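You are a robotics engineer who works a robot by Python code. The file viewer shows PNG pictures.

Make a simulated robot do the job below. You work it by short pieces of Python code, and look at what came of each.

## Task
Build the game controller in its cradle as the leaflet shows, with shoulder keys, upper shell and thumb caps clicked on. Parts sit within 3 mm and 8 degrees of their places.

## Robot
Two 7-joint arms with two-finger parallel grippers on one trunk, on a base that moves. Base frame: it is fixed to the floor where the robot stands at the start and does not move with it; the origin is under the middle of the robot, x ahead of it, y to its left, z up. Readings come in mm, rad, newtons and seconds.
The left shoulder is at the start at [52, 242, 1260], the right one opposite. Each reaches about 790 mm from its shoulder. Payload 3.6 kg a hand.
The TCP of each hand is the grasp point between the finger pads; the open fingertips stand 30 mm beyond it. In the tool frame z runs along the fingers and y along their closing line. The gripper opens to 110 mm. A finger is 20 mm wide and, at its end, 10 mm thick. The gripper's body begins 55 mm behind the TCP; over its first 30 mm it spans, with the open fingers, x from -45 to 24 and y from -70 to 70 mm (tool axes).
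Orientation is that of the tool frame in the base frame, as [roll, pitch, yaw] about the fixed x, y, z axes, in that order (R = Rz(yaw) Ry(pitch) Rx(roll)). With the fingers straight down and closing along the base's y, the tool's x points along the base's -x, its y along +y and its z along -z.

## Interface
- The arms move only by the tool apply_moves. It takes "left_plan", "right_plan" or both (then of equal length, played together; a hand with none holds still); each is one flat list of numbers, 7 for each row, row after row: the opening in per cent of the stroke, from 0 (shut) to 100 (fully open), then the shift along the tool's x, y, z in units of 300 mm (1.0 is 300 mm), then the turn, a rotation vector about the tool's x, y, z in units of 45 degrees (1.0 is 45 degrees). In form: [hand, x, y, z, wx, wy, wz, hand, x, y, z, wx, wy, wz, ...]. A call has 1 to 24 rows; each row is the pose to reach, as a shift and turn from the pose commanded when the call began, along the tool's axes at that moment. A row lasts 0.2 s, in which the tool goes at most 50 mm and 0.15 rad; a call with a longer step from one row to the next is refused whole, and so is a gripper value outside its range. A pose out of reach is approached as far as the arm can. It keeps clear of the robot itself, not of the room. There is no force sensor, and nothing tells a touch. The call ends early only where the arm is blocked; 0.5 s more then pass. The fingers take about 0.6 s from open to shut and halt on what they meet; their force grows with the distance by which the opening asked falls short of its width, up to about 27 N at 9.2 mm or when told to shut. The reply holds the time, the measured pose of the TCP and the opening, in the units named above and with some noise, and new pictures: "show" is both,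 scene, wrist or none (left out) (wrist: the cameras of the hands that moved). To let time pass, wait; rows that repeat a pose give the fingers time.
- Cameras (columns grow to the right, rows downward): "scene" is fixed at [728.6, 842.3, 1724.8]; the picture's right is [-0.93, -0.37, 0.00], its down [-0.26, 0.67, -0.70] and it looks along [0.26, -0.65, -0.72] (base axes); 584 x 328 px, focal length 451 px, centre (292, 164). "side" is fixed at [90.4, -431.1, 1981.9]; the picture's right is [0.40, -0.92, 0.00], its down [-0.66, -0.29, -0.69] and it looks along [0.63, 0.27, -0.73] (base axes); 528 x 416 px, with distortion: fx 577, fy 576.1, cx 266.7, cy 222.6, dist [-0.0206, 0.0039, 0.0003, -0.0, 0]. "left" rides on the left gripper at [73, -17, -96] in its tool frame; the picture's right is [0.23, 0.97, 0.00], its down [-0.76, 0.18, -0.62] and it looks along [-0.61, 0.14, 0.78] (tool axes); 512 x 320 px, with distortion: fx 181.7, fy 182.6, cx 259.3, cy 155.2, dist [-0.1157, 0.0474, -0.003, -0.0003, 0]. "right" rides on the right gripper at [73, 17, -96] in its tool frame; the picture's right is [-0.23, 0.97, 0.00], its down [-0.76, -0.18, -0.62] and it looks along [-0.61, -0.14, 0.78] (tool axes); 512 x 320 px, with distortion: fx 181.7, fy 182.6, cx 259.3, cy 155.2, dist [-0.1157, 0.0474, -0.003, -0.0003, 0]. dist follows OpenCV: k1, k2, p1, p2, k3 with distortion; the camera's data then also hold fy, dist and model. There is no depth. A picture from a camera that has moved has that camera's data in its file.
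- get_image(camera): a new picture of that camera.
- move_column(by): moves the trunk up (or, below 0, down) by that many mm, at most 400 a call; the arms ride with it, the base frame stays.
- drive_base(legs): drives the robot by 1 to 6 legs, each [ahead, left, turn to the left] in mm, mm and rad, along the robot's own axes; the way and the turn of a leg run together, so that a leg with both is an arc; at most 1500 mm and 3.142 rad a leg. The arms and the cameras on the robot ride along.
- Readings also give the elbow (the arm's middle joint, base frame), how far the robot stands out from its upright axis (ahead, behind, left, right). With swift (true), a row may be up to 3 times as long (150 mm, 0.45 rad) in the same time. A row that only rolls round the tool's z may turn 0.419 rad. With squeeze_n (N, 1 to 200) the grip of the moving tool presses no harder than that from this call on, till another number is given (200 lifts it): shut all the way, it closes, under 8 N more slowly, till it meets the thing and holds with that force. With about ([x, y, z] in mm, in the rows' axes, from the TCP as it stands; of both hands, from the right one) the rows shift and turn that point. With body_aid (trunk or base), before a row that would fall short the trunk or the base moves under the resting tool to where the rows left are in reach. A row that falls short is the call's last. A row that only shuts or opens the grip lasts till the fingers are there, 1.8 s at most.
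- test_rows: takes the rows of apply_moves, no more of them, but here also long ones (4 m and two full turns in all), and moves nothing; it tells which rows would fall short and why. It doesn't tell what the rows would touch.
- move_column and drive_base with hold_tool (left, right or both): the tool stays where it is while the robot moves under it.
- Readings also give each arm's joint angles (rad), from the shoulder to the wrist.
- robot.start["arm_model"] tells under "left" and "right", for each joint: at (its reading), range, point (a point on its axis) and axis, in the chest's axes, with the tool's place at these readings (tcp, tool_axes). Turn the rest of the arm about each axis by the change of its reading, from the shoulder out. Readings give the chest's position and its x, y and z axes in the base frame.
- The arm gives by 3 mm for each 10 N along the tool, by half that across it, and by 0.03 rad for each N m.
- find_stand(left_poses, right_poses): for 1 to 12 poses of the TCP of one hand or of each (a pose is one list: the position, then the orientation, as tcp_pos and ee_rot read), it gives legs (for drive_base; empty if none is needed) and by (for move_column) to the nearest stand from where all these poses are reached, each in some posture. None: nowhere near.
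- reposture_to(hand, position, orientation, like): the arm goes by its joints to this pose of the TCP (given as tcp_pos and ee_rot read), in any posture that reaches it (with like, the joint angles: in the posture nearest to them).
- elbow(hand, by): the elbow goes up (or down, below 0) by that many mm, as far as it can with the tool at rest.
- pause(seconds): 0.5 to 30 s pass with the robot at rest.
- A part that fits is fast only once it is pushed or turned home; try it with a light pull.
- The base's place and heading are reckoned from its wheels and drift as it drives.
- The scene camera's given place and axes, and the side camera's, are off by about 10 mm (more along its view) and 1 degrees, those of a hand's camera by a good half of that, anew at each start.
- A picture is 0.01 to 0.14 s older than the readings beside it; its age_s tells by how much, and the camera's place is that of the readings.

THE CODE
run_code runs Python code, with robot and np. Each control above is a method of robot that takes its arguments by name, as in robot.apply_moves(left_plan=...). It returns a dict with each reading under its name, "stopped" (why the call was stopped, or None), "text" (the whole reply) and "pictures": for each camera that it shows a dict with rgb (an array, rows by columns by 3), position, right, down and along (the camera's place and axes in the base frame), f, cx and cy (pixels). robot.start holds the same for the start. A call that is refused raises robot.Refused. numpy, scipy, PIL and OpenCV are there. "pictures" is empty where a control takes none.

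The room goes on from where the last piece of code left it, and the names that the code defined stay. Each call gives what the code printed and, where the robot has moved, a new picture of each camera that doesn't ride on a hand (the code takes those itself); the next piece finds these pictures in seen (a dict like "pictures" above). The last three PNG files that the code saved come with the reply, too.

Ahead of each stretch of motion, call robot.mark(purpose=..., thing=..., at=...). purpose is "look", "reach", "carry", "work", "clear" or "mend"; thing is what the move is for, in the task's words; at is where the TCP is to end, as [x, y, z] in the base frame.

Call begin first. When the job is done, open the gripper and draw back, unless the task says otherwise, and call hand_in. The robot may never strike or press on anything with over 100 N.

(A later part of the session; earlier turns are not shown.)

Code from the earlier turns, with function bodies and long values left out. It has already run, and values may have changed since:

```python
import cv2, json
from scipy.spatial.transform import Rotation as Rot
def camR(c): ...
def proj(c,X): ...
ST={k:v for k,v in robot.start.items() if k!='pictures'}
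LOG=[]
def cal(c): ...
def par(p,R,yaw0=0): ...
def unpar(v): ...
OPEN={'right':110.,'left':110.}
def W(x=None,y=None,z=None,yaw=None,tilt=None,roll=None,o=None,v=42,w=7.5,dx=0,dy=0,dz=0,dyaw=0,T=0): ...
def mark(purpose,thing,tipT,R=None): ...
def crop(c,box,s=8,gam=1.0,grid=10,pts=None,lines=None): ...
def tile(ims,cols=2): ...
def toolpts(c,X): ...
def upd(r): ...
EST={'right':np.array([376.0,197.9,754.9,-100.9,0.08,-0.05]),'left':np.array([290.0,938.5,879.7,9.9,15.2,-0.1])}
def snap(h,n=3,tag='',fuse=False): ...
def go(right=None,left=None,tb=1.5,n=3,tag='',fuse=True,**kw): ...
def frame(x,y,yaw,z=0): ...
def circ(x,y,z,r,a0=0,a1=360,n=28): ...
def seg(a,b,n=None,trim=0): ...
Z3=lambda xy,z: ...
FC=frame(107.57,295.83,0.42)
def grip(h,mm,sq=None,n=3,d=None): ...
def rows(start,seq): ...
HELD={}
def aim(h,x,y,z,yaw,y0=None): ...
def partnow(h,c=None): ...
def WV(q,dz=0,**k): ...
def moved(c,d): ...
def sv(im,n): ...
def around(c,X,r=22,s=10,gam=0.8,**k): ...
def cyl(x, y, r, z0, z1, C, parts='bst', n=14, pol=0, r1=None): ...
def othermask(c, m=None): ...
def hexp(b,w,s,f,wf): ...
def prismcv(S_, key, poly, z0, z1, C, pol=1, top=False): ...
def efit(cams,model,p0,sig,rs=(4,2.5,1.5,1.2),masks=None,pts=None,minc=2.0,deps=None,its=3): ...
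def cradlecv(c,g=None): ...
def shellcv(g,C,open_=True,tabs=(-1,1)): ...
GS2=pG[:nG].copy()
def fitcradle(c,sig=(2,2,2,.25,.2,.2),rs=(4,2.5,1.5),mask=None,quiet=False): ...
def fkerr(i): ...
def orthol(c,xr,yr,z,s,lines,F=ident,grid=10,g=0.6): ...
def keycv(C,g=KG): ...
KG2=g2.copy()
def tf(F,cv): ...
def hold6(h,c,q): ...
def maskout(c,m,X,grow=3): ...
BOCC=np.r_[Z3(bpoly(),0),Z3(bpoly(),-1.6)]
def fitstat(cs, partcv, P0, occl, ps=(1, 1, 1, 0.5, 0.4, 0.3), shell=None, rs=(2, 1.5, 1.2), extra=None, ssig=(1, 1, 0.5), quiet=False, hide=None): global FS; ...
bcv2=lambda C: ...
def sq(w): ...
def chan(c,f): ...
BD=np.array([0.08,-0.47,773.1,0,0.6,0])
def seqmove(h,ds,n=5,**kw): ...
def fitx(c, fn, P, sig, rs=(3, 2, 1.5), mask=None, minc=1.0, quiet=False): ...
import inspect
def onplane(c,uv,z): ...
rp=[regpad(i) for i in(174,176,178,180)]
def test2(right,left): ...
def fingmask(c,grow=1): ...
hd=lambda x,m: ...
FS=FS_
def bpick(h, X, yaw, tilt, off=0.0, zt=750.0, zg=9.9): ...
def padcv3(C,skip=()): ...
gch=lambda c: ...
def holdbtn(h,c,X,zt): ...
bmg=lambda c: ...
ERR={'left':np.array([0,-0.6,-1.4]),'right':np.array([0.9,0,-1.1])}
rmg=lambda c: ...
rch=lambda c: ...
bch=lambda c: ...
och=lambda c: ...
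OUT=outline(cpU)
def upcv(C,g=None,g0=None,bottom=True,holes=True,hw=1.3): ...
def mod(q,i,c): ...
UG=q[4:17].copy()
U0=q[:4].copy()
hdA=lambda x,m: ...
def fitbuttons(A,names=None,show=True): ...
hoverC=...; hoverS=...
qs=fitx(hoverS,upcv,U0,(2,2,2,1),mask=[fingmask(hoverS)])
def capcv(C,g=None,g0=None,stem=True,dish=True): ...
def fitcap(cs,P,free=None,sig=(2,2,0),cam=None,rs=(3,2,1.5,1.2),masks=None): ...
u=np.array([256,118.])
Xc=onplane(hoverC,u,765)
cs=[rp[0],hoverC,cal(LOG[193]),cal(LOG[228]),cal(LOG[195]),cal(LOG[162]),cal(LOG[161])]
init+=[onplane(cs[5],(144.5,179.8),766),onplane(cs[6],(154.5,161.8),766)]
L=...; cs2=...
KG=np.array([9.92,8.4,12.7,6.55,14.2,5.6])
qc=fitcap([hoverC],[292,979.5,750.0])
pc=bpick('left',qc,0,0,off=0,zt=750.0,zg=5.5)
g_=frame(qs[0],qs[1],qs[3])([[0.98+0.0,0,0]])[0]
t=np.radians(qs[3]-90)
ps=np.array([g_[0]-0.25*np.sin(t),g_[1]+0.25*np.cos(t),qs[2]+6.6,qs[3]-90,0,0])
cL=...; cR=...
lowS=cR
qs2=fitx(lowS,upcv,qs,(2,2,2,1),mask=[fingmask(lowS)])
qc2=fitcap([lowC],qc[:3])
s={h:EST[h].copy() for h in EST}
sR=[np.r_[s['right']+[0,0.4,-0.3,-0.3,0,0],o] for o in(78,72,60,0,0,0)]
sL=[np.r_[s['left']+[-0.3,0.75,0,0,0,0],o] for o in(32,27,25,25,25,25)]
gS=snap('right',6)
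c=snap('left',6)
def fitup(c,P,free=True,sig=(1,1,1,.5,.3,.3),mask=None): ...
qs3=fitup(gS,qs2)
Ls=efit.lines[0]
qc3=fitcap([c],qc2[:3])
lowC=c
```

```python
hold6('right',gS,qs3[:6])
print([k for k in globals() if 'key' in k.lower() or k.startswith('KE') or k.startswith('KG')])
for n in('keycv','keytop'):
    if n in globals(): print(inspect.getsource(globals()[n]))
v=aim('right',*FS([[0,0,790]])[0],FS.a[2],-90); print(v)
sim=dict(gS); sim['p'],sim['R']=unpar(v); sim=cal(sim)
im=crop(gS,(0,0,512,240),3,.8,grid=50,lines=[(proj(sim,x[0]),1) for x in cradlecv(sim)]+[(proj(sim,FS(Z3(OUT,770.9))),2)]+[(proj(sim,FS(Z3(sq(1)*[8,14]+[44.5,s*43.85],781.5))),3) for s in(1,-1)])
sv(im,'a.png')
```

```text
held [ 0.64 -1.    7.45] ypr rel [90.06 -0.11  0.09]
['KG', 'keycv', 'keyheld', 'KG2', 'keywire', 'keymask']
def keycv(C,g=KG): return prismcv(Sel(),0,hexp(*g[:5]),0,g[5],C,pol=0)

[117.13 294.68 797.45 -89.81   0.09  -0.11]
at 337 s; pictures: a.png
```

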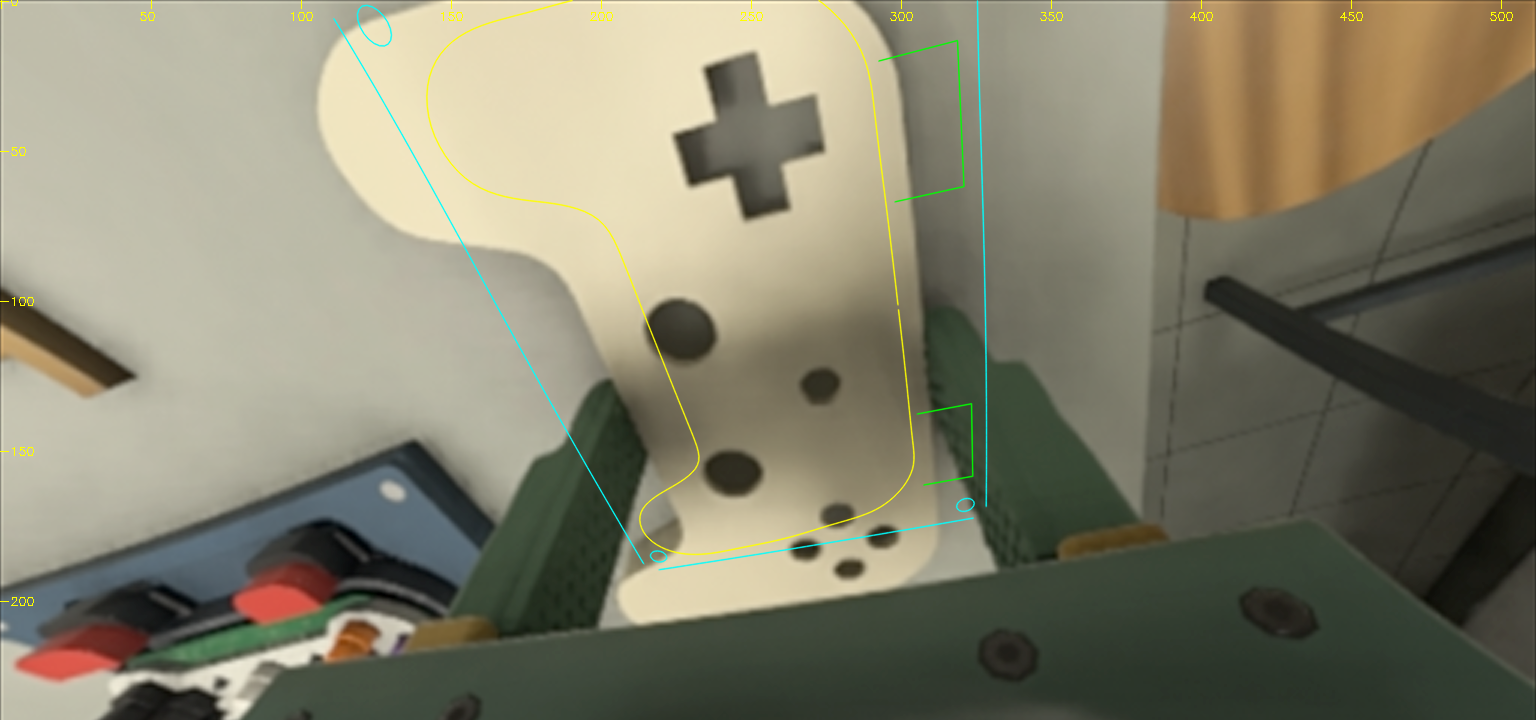

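```python
CAPG=KG.copy()
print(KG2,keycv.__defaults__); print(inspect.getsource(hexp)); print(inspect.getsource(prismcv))
FS_=FS; regs=[]
for i in(203,211,221,214):
    x=cal(LOG[i]); fitstat([x],bcv2,BD,BOCC,ps=(.3,.3,.2,.15,.3,.15),hide=hdA); regs.append((fitstat.cams[0],FS))
FS=FS_
sv(tile([orthol(a,(25,65),(-70,70),781.5,11,[],F=F_,grid=5,g=.8) for a,F_ in regs[:3]],1),'a.png')
```

```text
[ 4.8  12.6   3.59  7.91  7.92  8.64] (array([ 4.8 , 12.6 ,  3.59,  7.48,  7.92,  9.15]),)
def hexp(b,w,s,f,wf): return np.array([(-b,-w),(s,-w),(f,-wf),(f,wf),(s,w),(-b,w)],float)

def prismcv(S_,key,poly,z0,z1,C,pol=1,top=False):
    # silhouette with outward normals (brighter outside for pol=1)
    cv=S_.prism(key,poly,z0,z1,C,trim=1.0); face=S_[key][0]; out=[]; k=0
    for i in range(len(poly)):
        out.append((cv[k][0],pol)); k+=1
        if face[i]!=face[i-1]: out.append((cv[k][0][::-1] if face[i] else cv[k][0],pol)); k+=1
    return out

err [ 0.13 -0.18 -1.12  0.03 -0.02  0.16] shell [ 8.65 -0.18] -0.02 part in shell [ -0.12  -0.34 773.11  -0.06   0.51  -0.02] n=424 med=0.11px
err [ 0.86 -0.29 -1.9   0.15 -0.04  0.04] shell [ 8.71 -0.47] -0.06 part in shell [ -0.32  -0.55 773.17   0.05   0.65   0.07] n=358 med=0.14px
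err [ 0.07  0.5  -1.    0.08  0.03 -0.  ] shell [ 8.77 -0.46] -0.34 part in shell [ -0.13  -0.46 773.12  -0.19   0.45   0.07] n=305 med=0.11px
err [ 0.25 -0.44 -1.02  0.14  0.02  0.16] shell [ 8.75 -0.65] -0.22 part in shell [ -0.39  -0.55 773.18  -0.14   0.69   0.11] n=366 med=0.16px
at 337 s; pictures: a.png
```

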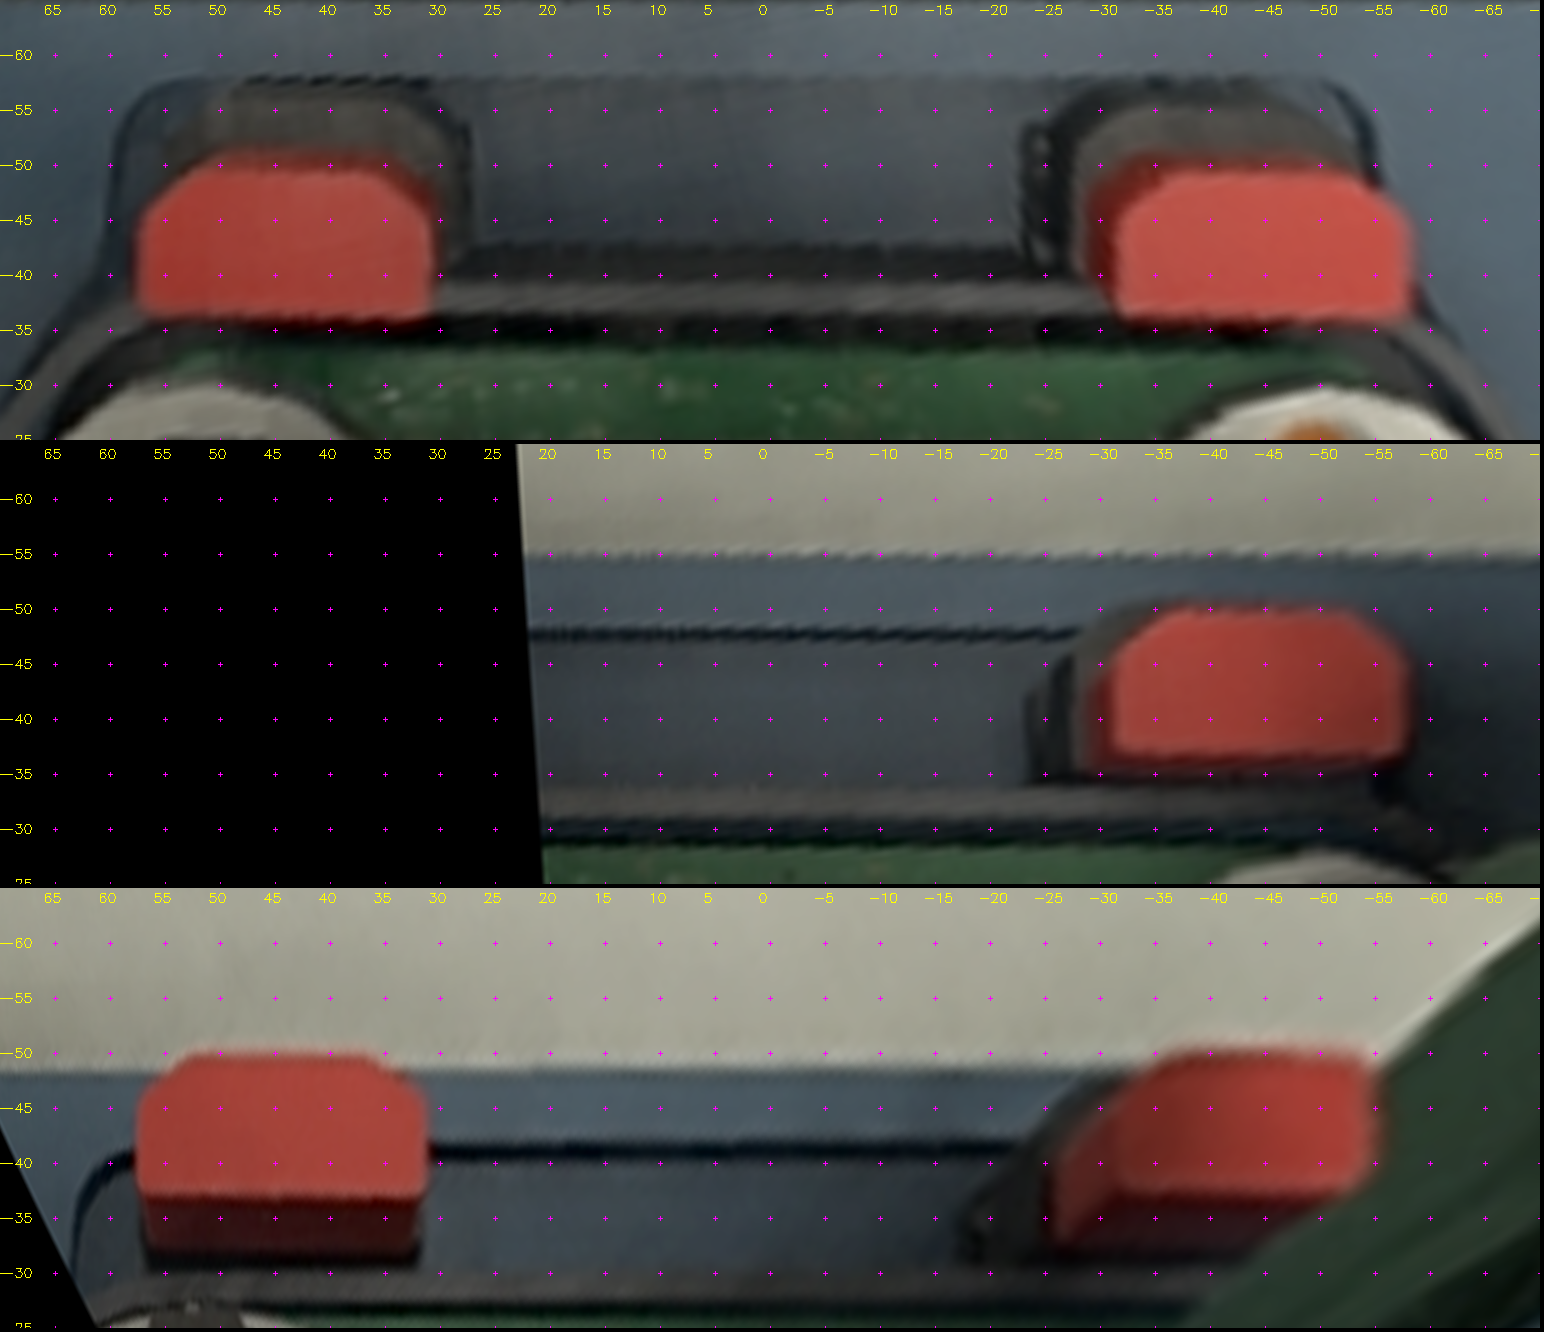

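```python
KT=np.array([[36.55,49.8,46.0,31.1,57.2,35.8,52.6],[36.55,49.8,46.0,-57.6,-31.2,-52.9,-36.0]])
def keytop(k,z=781.5):
    xb,xf,xs,y0,y1,f0,f1=k; P=[(xb,y0),(xs,y0),(xf,f0),(xf,f1),(xs,y1),(xb,y1)]
    return [(seg((*P[i],z),(*P[(i+1)%6],z),[6,4,10,4,6,14][i],1.3),-1,1.) for i in range(6)]
rch1=lambda c:chan(c,lambda R,G,B:R*1.3)
cs=[rch1(a) for a,_ in regs[:3]]
q=efit(cs,lambda q,i,c:(c,tf(regs[i][1],keytop(q[:7],q[14])+keytop(q[7:14],q[14]))),np.r_[KT.ravel(),781.5],[.5]*14+[.5],rs=(1.5,1.2),masks=[fingmask(a) for a in cs]); print(q,efit.info); KT=q[:14].reshape(2,7); KZ=q[14]
mark('reach','thumb cap',EST['left'])
c=grip('left',0,sq=7,d=[0,0.5,0]); gC=c
q=fitcap([c],qc3[:3]); print('cap in tool',c['R'].T@(q[:3]-c['p'])-[0,0,30],fkerr(c['id']))
sv(tile([around(c,q[:3]+[0,0,8],22,18,.45,lines=efit.lines[0]),around(c,q[:3]+[0,0,8],22,18,.45)]),'a.png')
```

```text
[ 36.49  49.66  45.35  31.26  57.37  35.74  52.31  36.51  49.5   45.44 -57.31 -31.12 -52.35 -36.07 782.36] n=173 med=0.15px
left #264 t=337.8 grip -> 19.3 meas-pred [ 1.25 -0.88  0.63  0.11 -0.05 -0.11]
cap [292.14 980.01 750.     9.92   8.4   12.7    6.55  14.2    5.6 ] sd [0.08 0.14 0.   0.   0.   0.   0.   0.   0.  ] n=31 med=0.16px 
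cap in tool [ 0.65 -0.66  5.6 ] [ 0.15 -0.02  1.41  0.17 -0.07 -0.01]
at 338 s; pictures: scene, side, a.png
```

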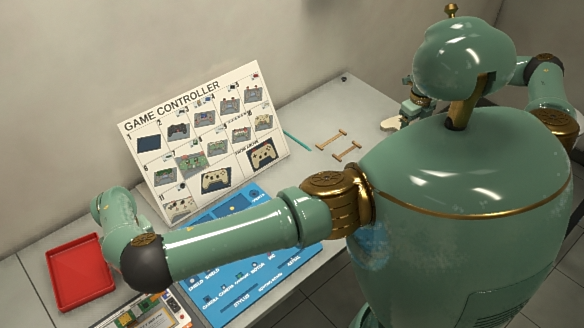

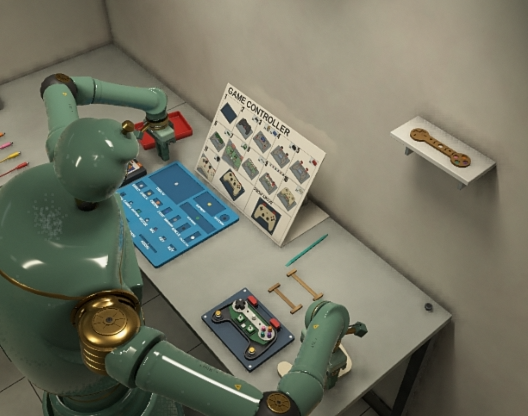

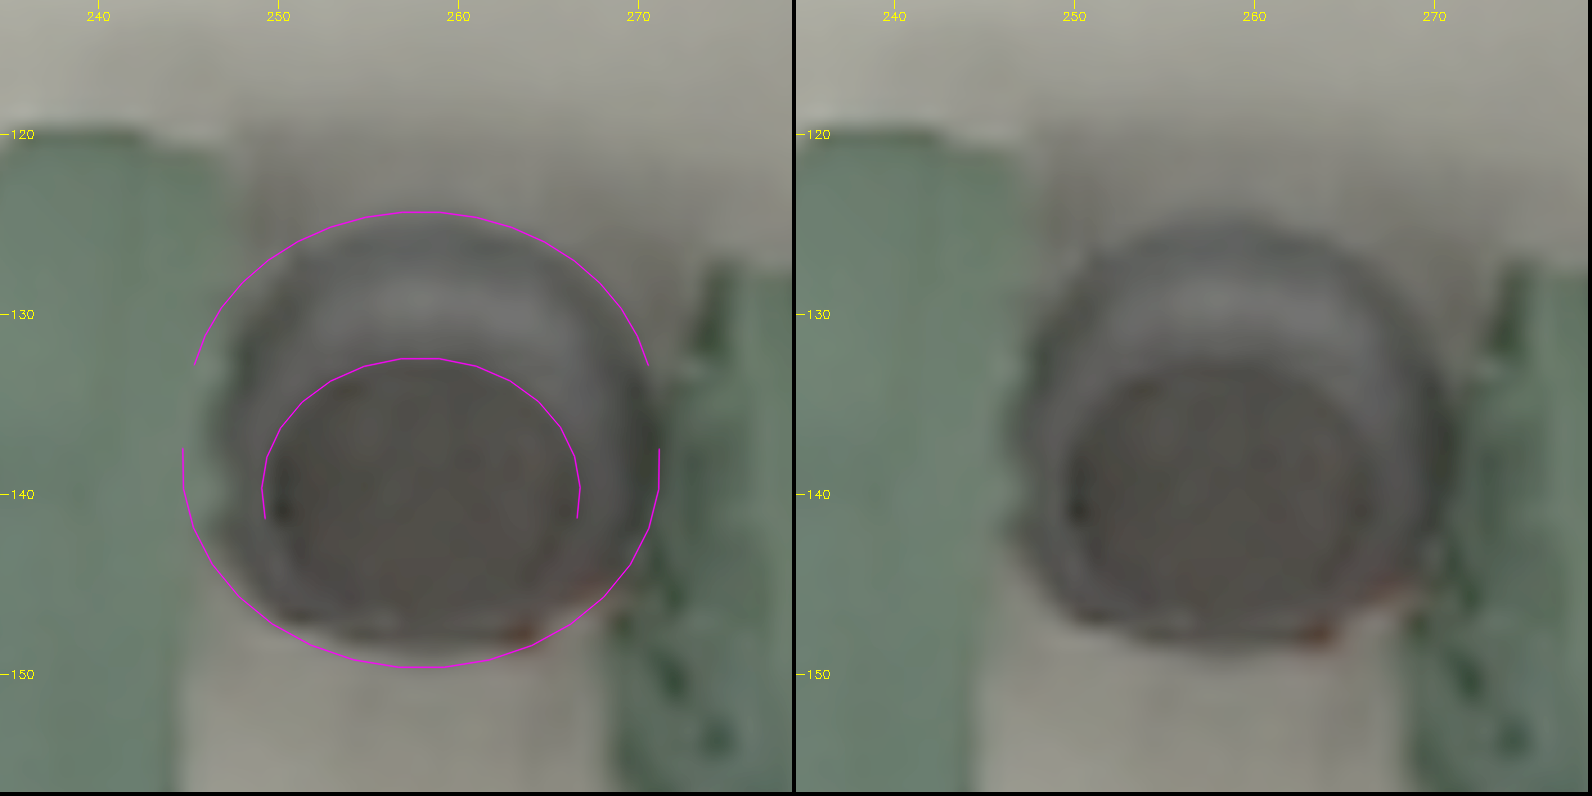

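```python
holdbtn('left',gC,q,750.0); HELD['left']=(np.array([0.45,-0.45,36.0]),HELD['left'][1])
p=FC([[8.6,-0.5,0]])[0]; FS=frame(p[0],p[1],FC.a[2]-0.18)
ERR['right']=np.array([0.7,0,-1.0]); v=aim('right',*(FS([[0,0,786.5]])[0]-ERR['right']),FS.a[2],-90); print(v)
wt=np.array([135,510,830,0,0,0.])
wR=[W(dz=14,v=7),W(dz=36,dx=-2,dy=12,dyaw=6,v=20),W(v[0]+4,v[1]-25,822,v[3]-6,v=30,w=8),WV(v,24,v=20),WV(v,5,v=9),WV(v,v=3.5),W(T=.5)]
wL=[W(dz=12,v=8),W(dx=-14,dy=-24,dz=34,v=24),W(215,760,826,v=36),WV(wt,v=30)]
if test2(wR,wL):
    mark('carry','upper shell',v-[0,0,15.6,0,0,0])
    cR,cL=go(right=wR,left=wL,squeeze_n=27)
    sv(tile([cv2.resize(x['rgb'],None,fx=2.5,fy=2.5,interpolation=cv2.INTER_CUBIC) for x in(cL,cR)],1),'a.png')
```

```text
held [ 0.65 -0.35  5.6 ]
[116.49 294.76 794.95 -89.82   0.09  -0.11]
22 every row is in reach
right #265 t=342.5 rows=22 est [115.36 294.72 795.01 -89.84   0.17   0.1 ] meas-pred [-1.46 -0.06  0.07 -0.02  0.11  0.26] open 69.3 q [ 1.85  0.48 -1.92  2.1  -2.15  1.5  -0.72] chz 1107.4
left #266 t=342.5 rows=22 est [135.86 508.22 829.48  -0.09   0.13   0.14] meas-pred [ 1.11 -2.3  -0.67 -0.11  0.16  0.18] open 18.9 q [ 1.61  0.66 -1.59  2.36  2.   -1.94  2.67] chz 1107.4
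at 343 s; pictures: scene, side, a.png
```

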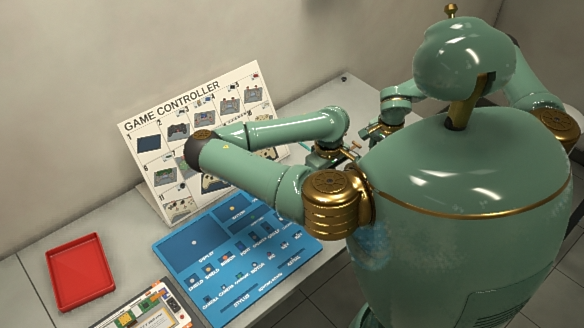

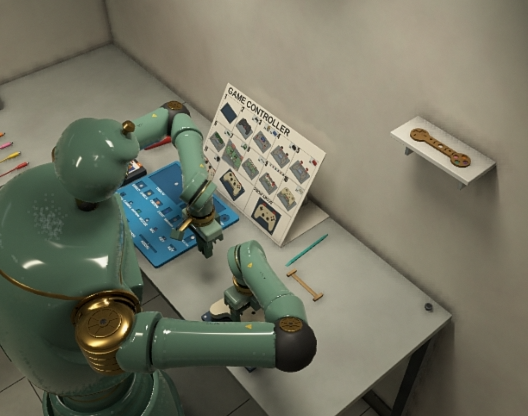

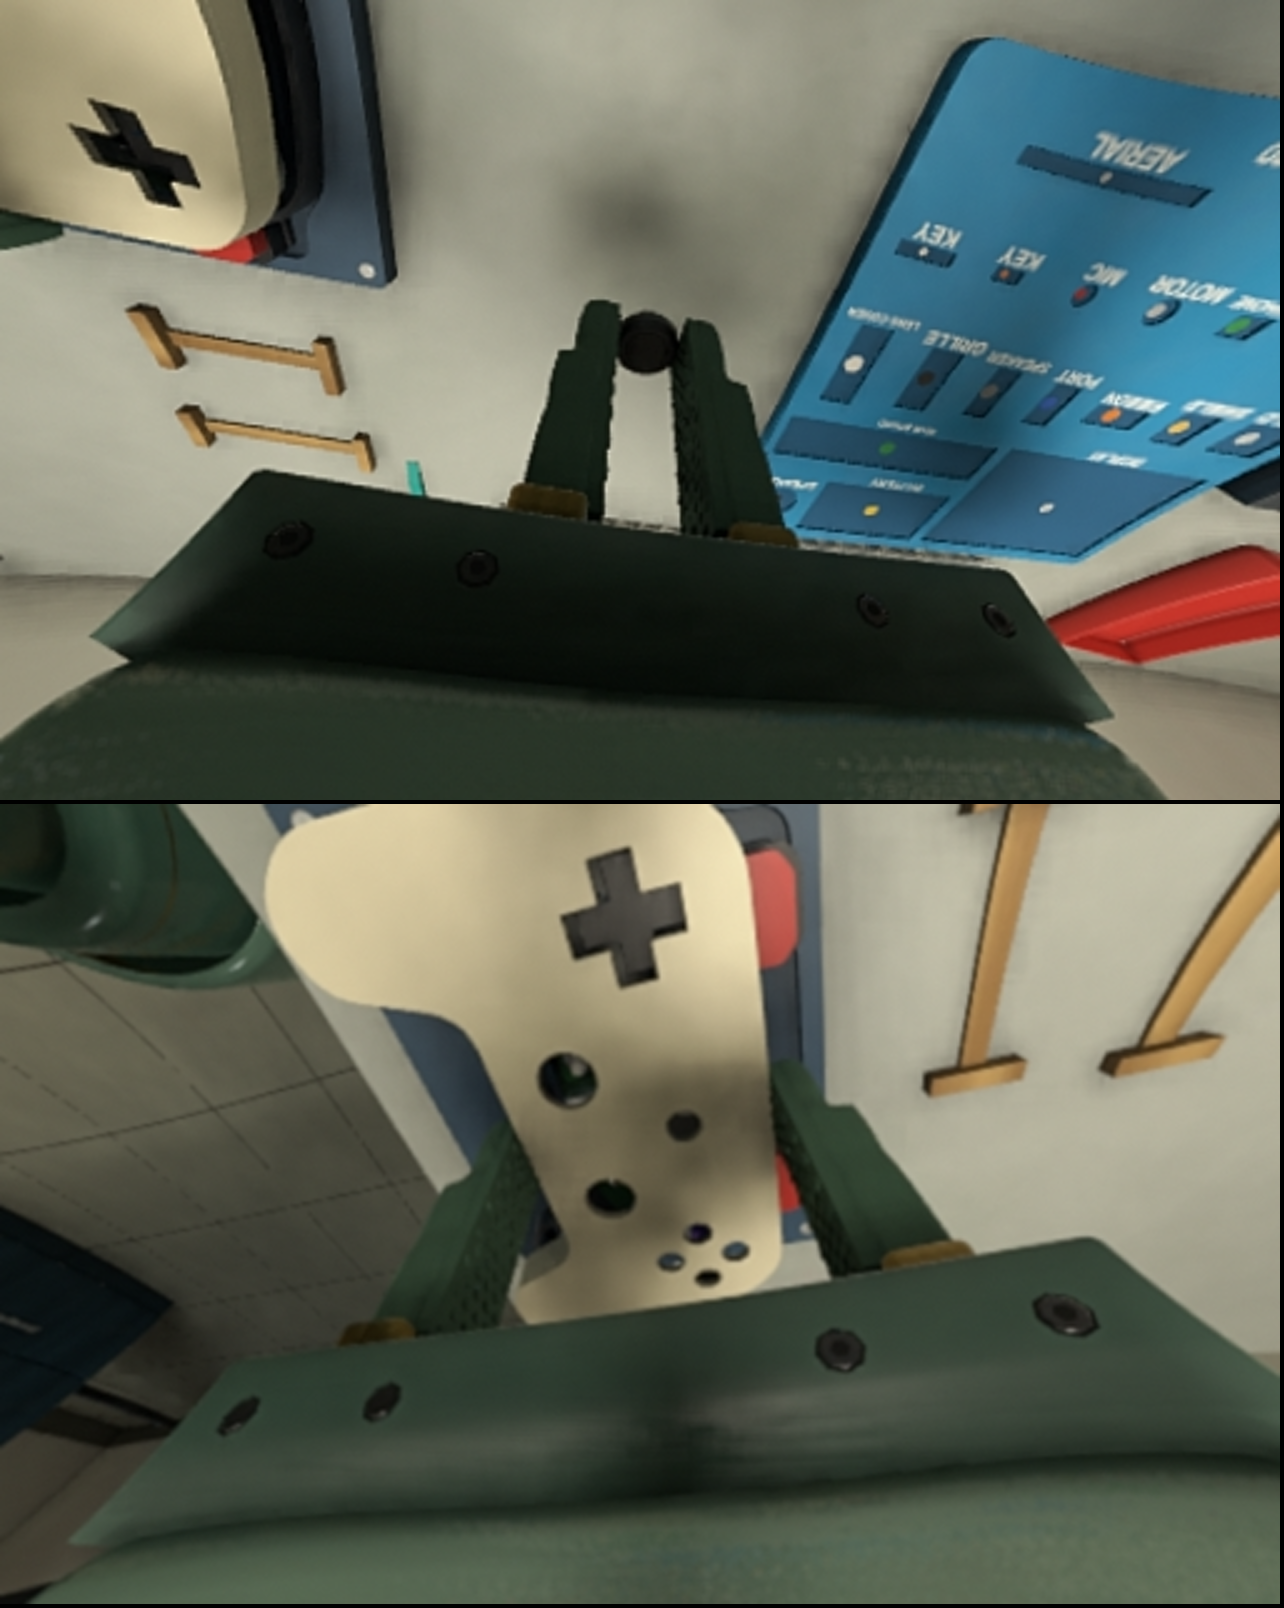

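```python
def upmask(x,m,f,g=2):
    k=np.zeros_like(m)
    for z in(0,4,8,12,16.7):
        X=f(Z3(OUT,z)); v=(X-x['position'])@camR(x); ok=(v[:,2]>10)&(np.hypot(v[:,0],v[:,1])<2.3*v[:,2])
        if ok.sum()>3: cv2.fillPoly(k,[proj(x,X[ok]).round().astype(np.int32)],1)
    k=cv2.dilate(k,np.ones((2*g+1,2*g+1),np.uint8)); m=m.copy(); m[k>0]=0; return m
def fmask2(c):
    m=np.ones((320,512),np.uint8); w=c['open']
    for s in(-1,1):
        m=maskout(c,m,toolpts(c,[[x,s*y,z] for x in(-10,10) for y in(w/2,w/2+11) for z in(5,30.5)]),1); m=maskout(c,m,toolpts(c,[[x,s*y,z] for x in(-11,11) for y in(w/2,w/2+16) for z in(-55,14)]),1)
    e=[(0,232),(100,212),(440,165),(512,200),(512,320),(0,320)] if c['hand']=='right' else [(0,225),(62,170),(100,180),(405,215),(512,290),(512,320),(0,320)]
    cv2.fillPoly(m,[np.array(e,np.int32)],0); m[:1]=0; return m
def uchk(c,cL=None,ssig=(.3,.3,.15),show=True,lift=0.,dzs=0):
    global FS
    h='right'; dz=(c['dev'][2]-(c['par'][2]-c['pred'][2])); c0=moved(c,[0.6,0,(dz if dz>1.8 else 0)-1.0])
    p_,e_=partnow(h,c0); qu=fitup(c0,np.r_[p_,e_],mask=fmask2(c0)); Lu=efit.lines[0]; print('   held change',qu[:6]-np.r_[p_,e_])
    o=c0['R'].T@(qu[:3]-c0['p']); Rh=c0['R'].T@Rot.from_euler('ZYX',qu[3:6],degrees=True).as_matrix(); uchk.held=(o,Rh)
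    fU=lambda a:(lambda X:np.array(X)@(a['R']@Rh).T+a['p']+a['R']@o)
    cs=[c0]; ms=[upmask(c0,fmask2(c0),fU(c0))]
    if cL is not None:
        m=upmask(cL,othermask(cL,fmask2(cL)),fU(c0)); d=fitcradle(cL,quiet=True,mask=m); cs.append(moved(cL,d)); ms.append(m)
    n=len(cs); cc=[cradlecv(a) for a in cs]; kc=keytop(KT[0],KZ)+keytop(KT[1],KZ); sc_=[kc]+[kc+shellcv(GS2,FS.inv(a['position']),open_=False,tabs=())[:1] for a in cs[1:]]
    def mod(q,i,c):
        k=i%n; cm=moved(c,q[4+6*k:10+6*k]); F_=frame(q[0],q[1],q[2],q[3])
        if i<n: return cm,cc[k]
        return cm,tf(F_,sc_[k])
    q=efit(cs+[rch1(x) for x in cs],mod,np.r_[FS.a[:3],lift,np.zeros(6*n)],np.r_[ssig,dzs,[1.5,1.5,1.5,.2,.15,.15],[.5,.5,.5,.1,.1,.1]*(n-1)],rs=(3,2,1.5,1.2),masks=ms+ms,minc=1.2); L=efit.lines
    A=[moved(x,q[4+6*k:10+6*k]) for k,x in enumerate(cs)]; a=A[0]; F=frame(*q[:3]); R=a['R']@Rh; P=F.inv(a['p']+a['R']@o); e=Rot.from_matrix(R).as_euler('ZYX',degrees=True)-[F.a[2],0,0]
    print('   err',par(a['p'],a['R'],c['pred'][3])-c['par'],'sd',efit.sd[4:10],'shell',FC.inv([q[0],q[1],0])[:2],round(q[2]-FC.a[2],2),'lift',round(q[3],2),efit.info)
    print('   upper in shell',P,'ypr',e,'fk',fkerr(c['id'])[:3]); uchk.A=A; uchk.F=F
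    if show:
        ims=[crop(c,(95,0,345,200),5,.6,grid=20,lines=[(l,1) for l in Lu]+L[0]+L[n])]
        if n>1: ims.append(crop(cL,(0,0,170,125),4,.55,grid=20,lines=L[1]+L[n+1]+[(proj(A[1],fU(a)(Z3(OUT[OUT[:,1]>40],z))),1) for z in(0,16.6)]))
        sv(tile(ims),'a.png')
    return np.r_[P,e]
hovU=cR; u=uchk(cR,cL)
sv(tile([crop(cR,(215,10,290,85),11,.45),crop(cL,(20,0,170,125),6,.45)]),'b.png')
```

```text
upper [114.98 295.4  786.81   0.24  -0.12   0.01  -0.18] sd [0.03 0.03 0.05 0.02 0.1  0.06 0.01] n=269 med=0.14px
   held change [0.   0.06 0.26 0.01 0.08 0.09]
   err [ 0.96  0.39 -0.52 -0.18 -0.03  0.12] sd [0.13 0.14 0.1  0.07 0.09 0.12] shell [ 8.6 -0.6] -0.3 lift 0.0 n=187 med=0.11px
   upper in shell [ -0.82   0.51 787.3 ] ypr [-0.06 -0.24  0.04] fk [-0.16  0.91  1.48]
at 343 s; pictures: a.png, b.png
```

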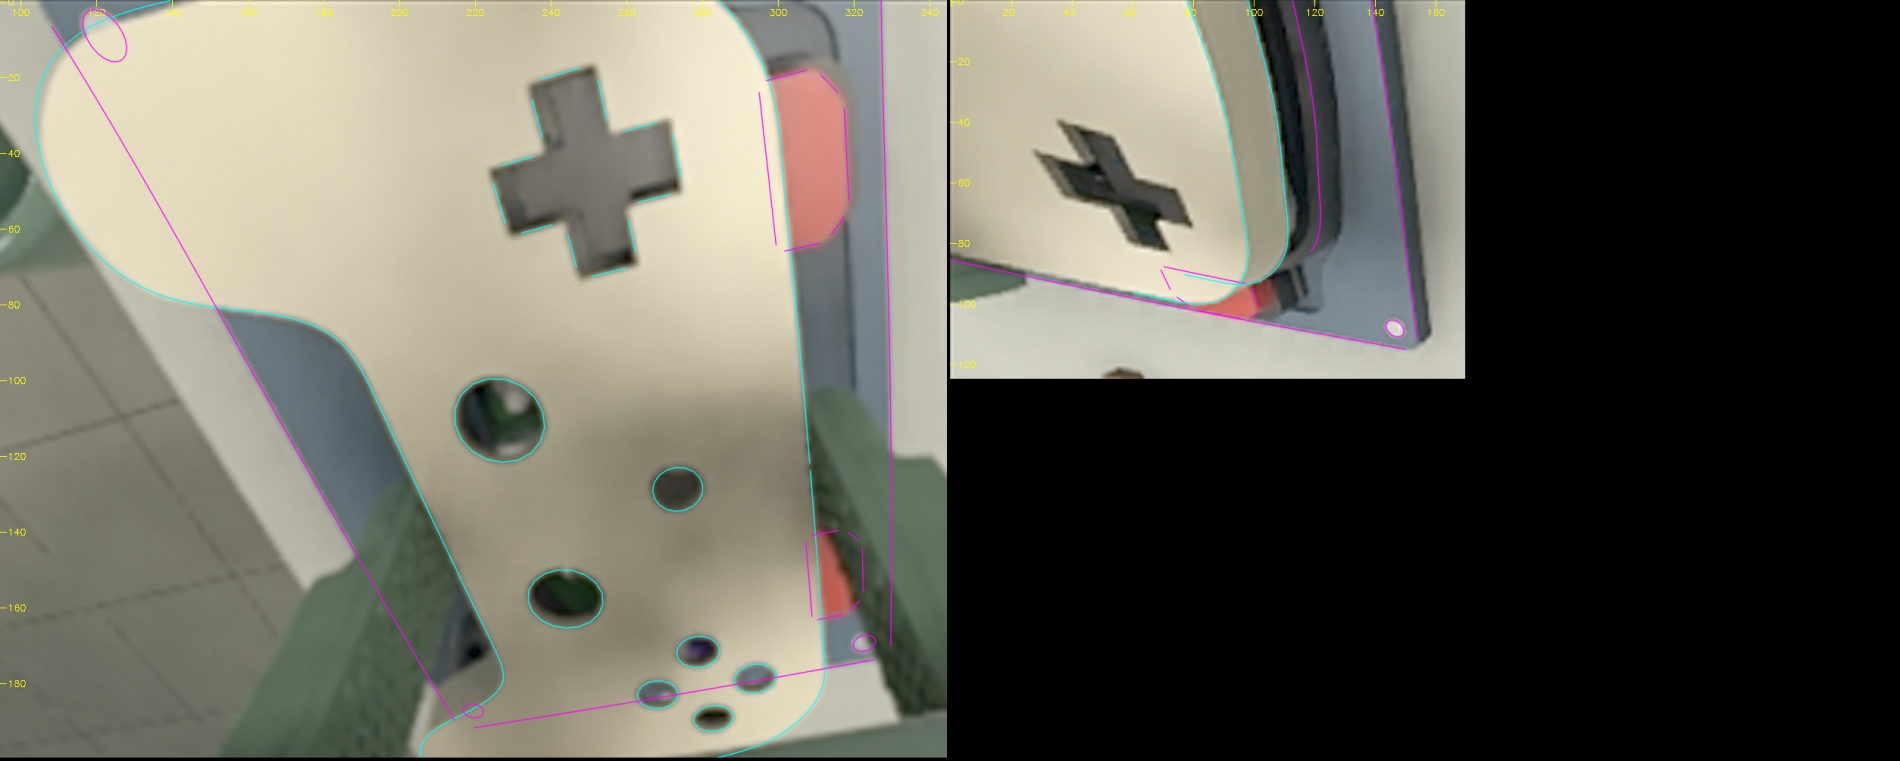

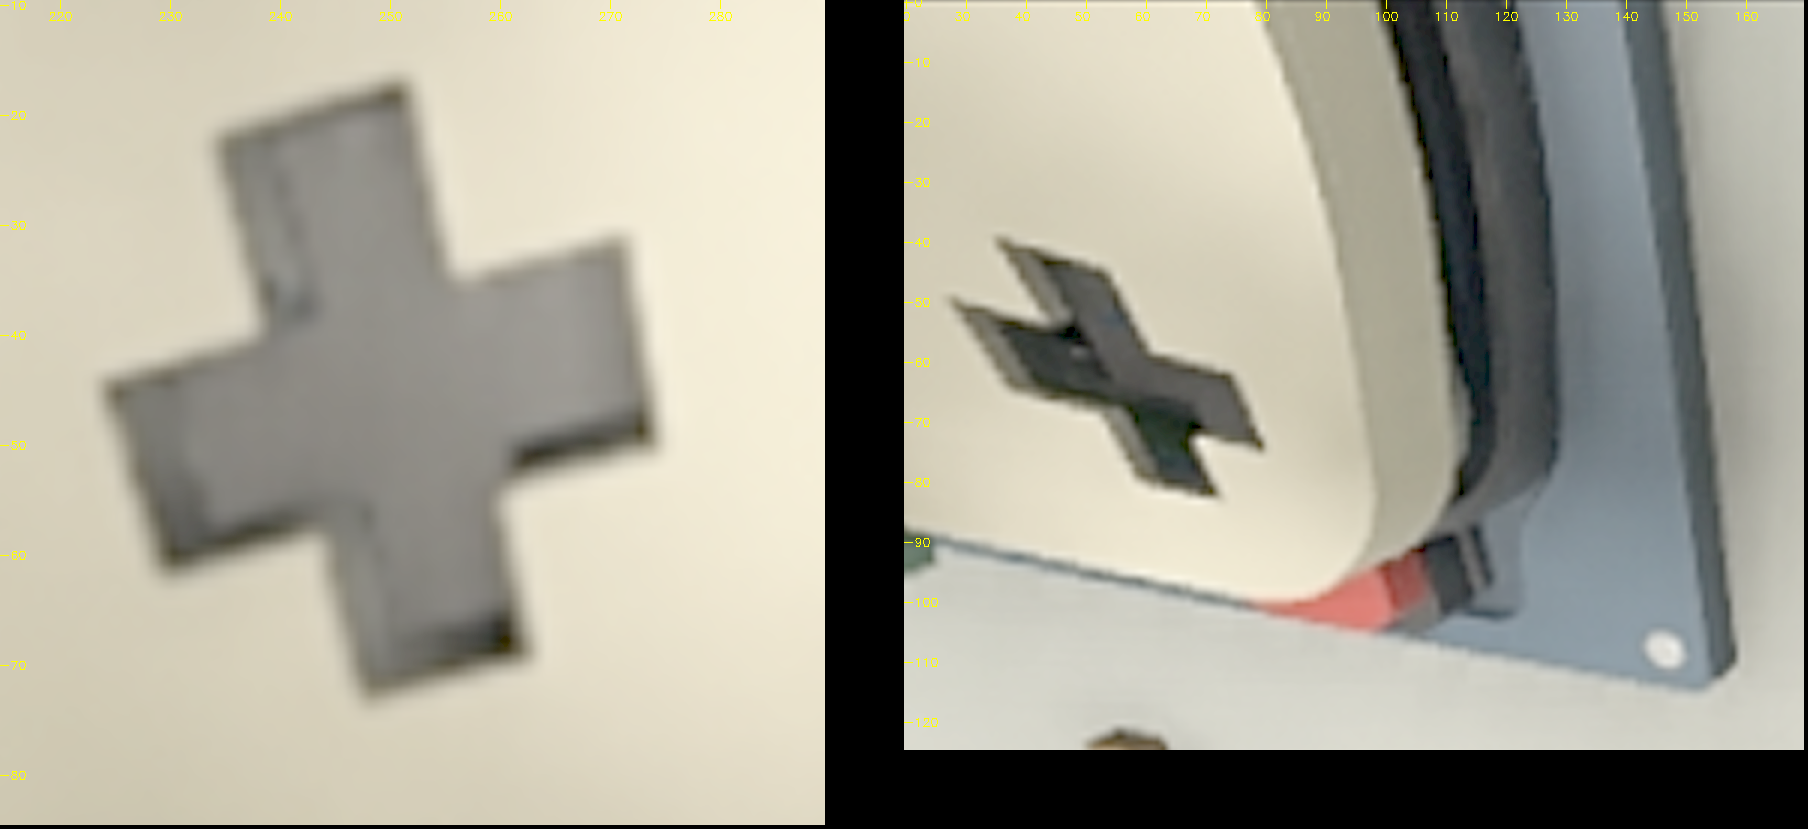

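```python
HELD['right']=uchk.held
c=seqmove('right',[(0.55,-0.35,-2.2),(0.55,-0.35,-4.6),(0.55,-0.35,-6.8),(0.55,-0.35,-8.6)]); cL=snap('left',5); u=uchk(c,cL)
sv(tile([crop(c,(215,10,290,85),11,.45),crop(c,(205,90,305,200),8,.45)]),'b.png')
```

```text
right #267 t=343.5 [115.91 294.37 786.41 -89.84   0.17   0.1 ] meas-pred [-0.38  0.81  1.75  0.04  0.07  0.06] open 69.3
upper [115.59 295.02 778.05   0.27  -0.31  -0.02  -0.17] sd [0.03 0.03 0.05 0.02 0.1  0.06 0.01] n=277 med=0.19px
   held change [ 0.06 -0.03 -0.17  0.03 -0.18 -0.03]
   err [ 1.55  1.    0.75 -0.25  0.01  0.13] sd [0.11 0.1  0.09 0.05 0.07 0.11] shell [ 8.75 -0.73] -0.29 lift 0.0 n=187 med=0.11px
   upper in shell [  0.23   0.85 779.79] ypr [-0.12 -0.44 -0.03] fk [1.11 1.92 2.49]
at 344 s; pictures: scene, side, a.png, b.png
```

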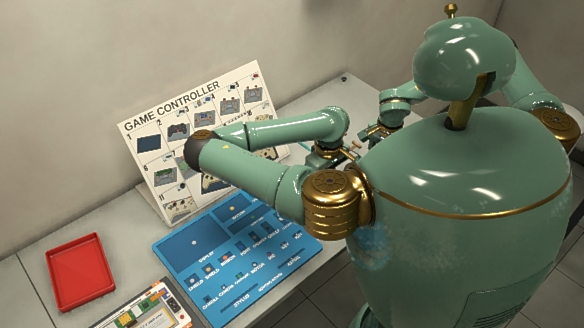

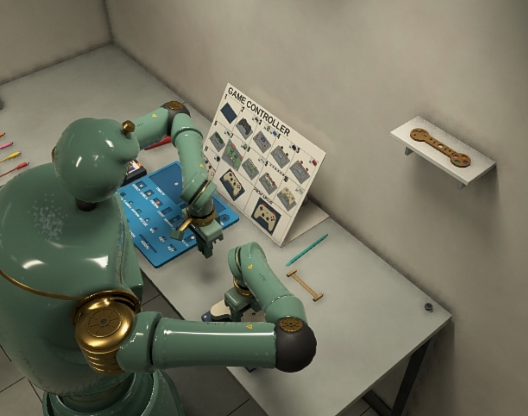

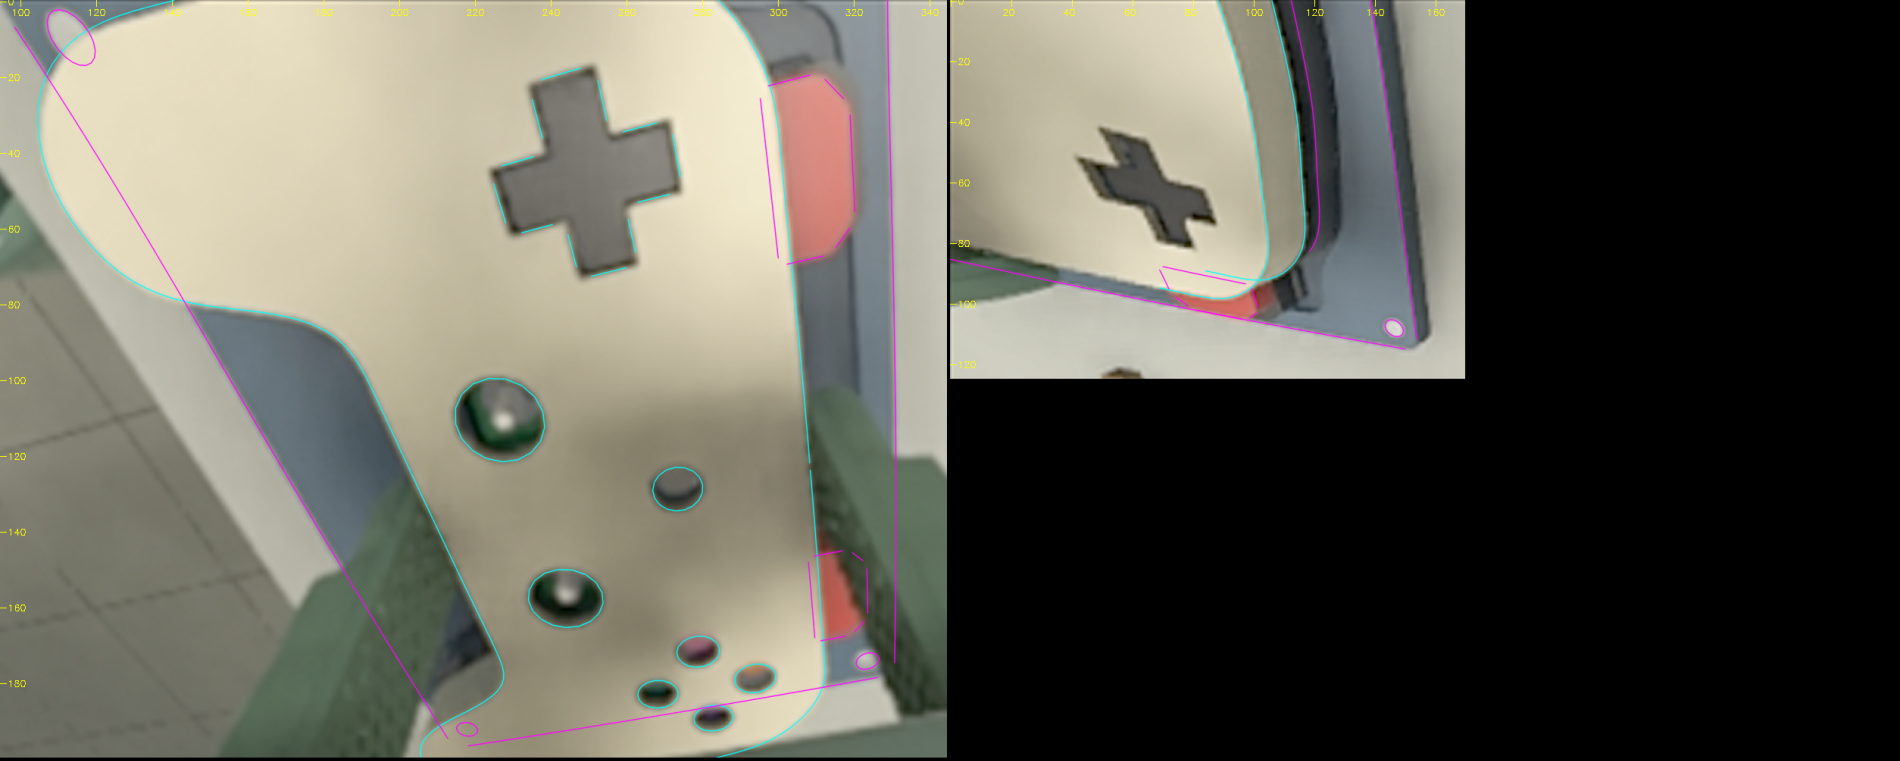

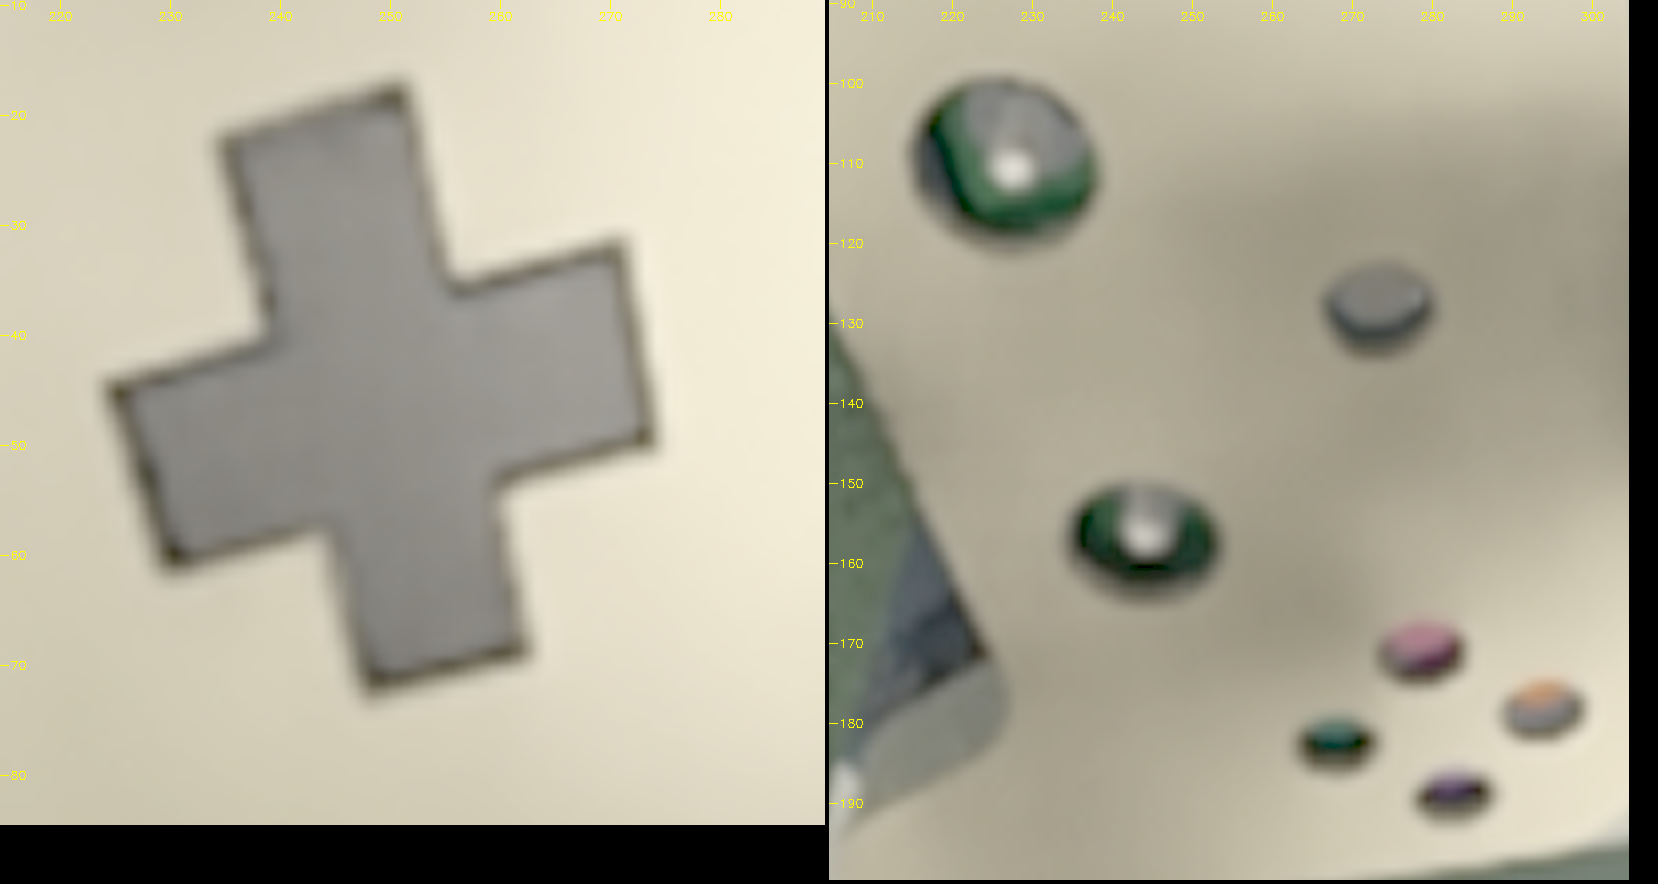

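```python
c=seqmove('right',[(-0.15,-0.6,-0.5),(-0.15,-0.6,-1.5)]); cL=snap('left',5); u=uchk(c,cL)
sv(tile([crop(c,(215,10,290,85),11,.45),crop(c,(205,90,305,200),8,.45)]),'b.png')
```

```text
right #269 t=344.2 [115.76 293.77 784.91 -89.84   0.17   0.1 ] meas-pred [0.26 0.8  1.42 0.01 0.05 0.08] open 69.3
upper [115.47 294.48 776.64   0.3   -0.42   0.04  -0.18] sd [0.03 0.03 0.05 0.02 0.1  0.06 0.01] n=268 med=0.19px
   held change [ 0.09  0.03 -0.08  0.06 -0.29  0.03]
   err [ 2.07  0.14 -0.2  -0.23 -0.02  0.13] sd [0.1  0.13 0.08 0.04 0.07 0.1 ] shell [ 8.75 -0.92] -0.47 lift 0.0 n=204 med=0.10px
   upper in shell [  0.63  -0.34 777.43] ypr [ 0.12 -0.54  0.06] fk [1.56 1.07 1.66]
at 344 s; pictures: scene, side, a.png, b.png
```

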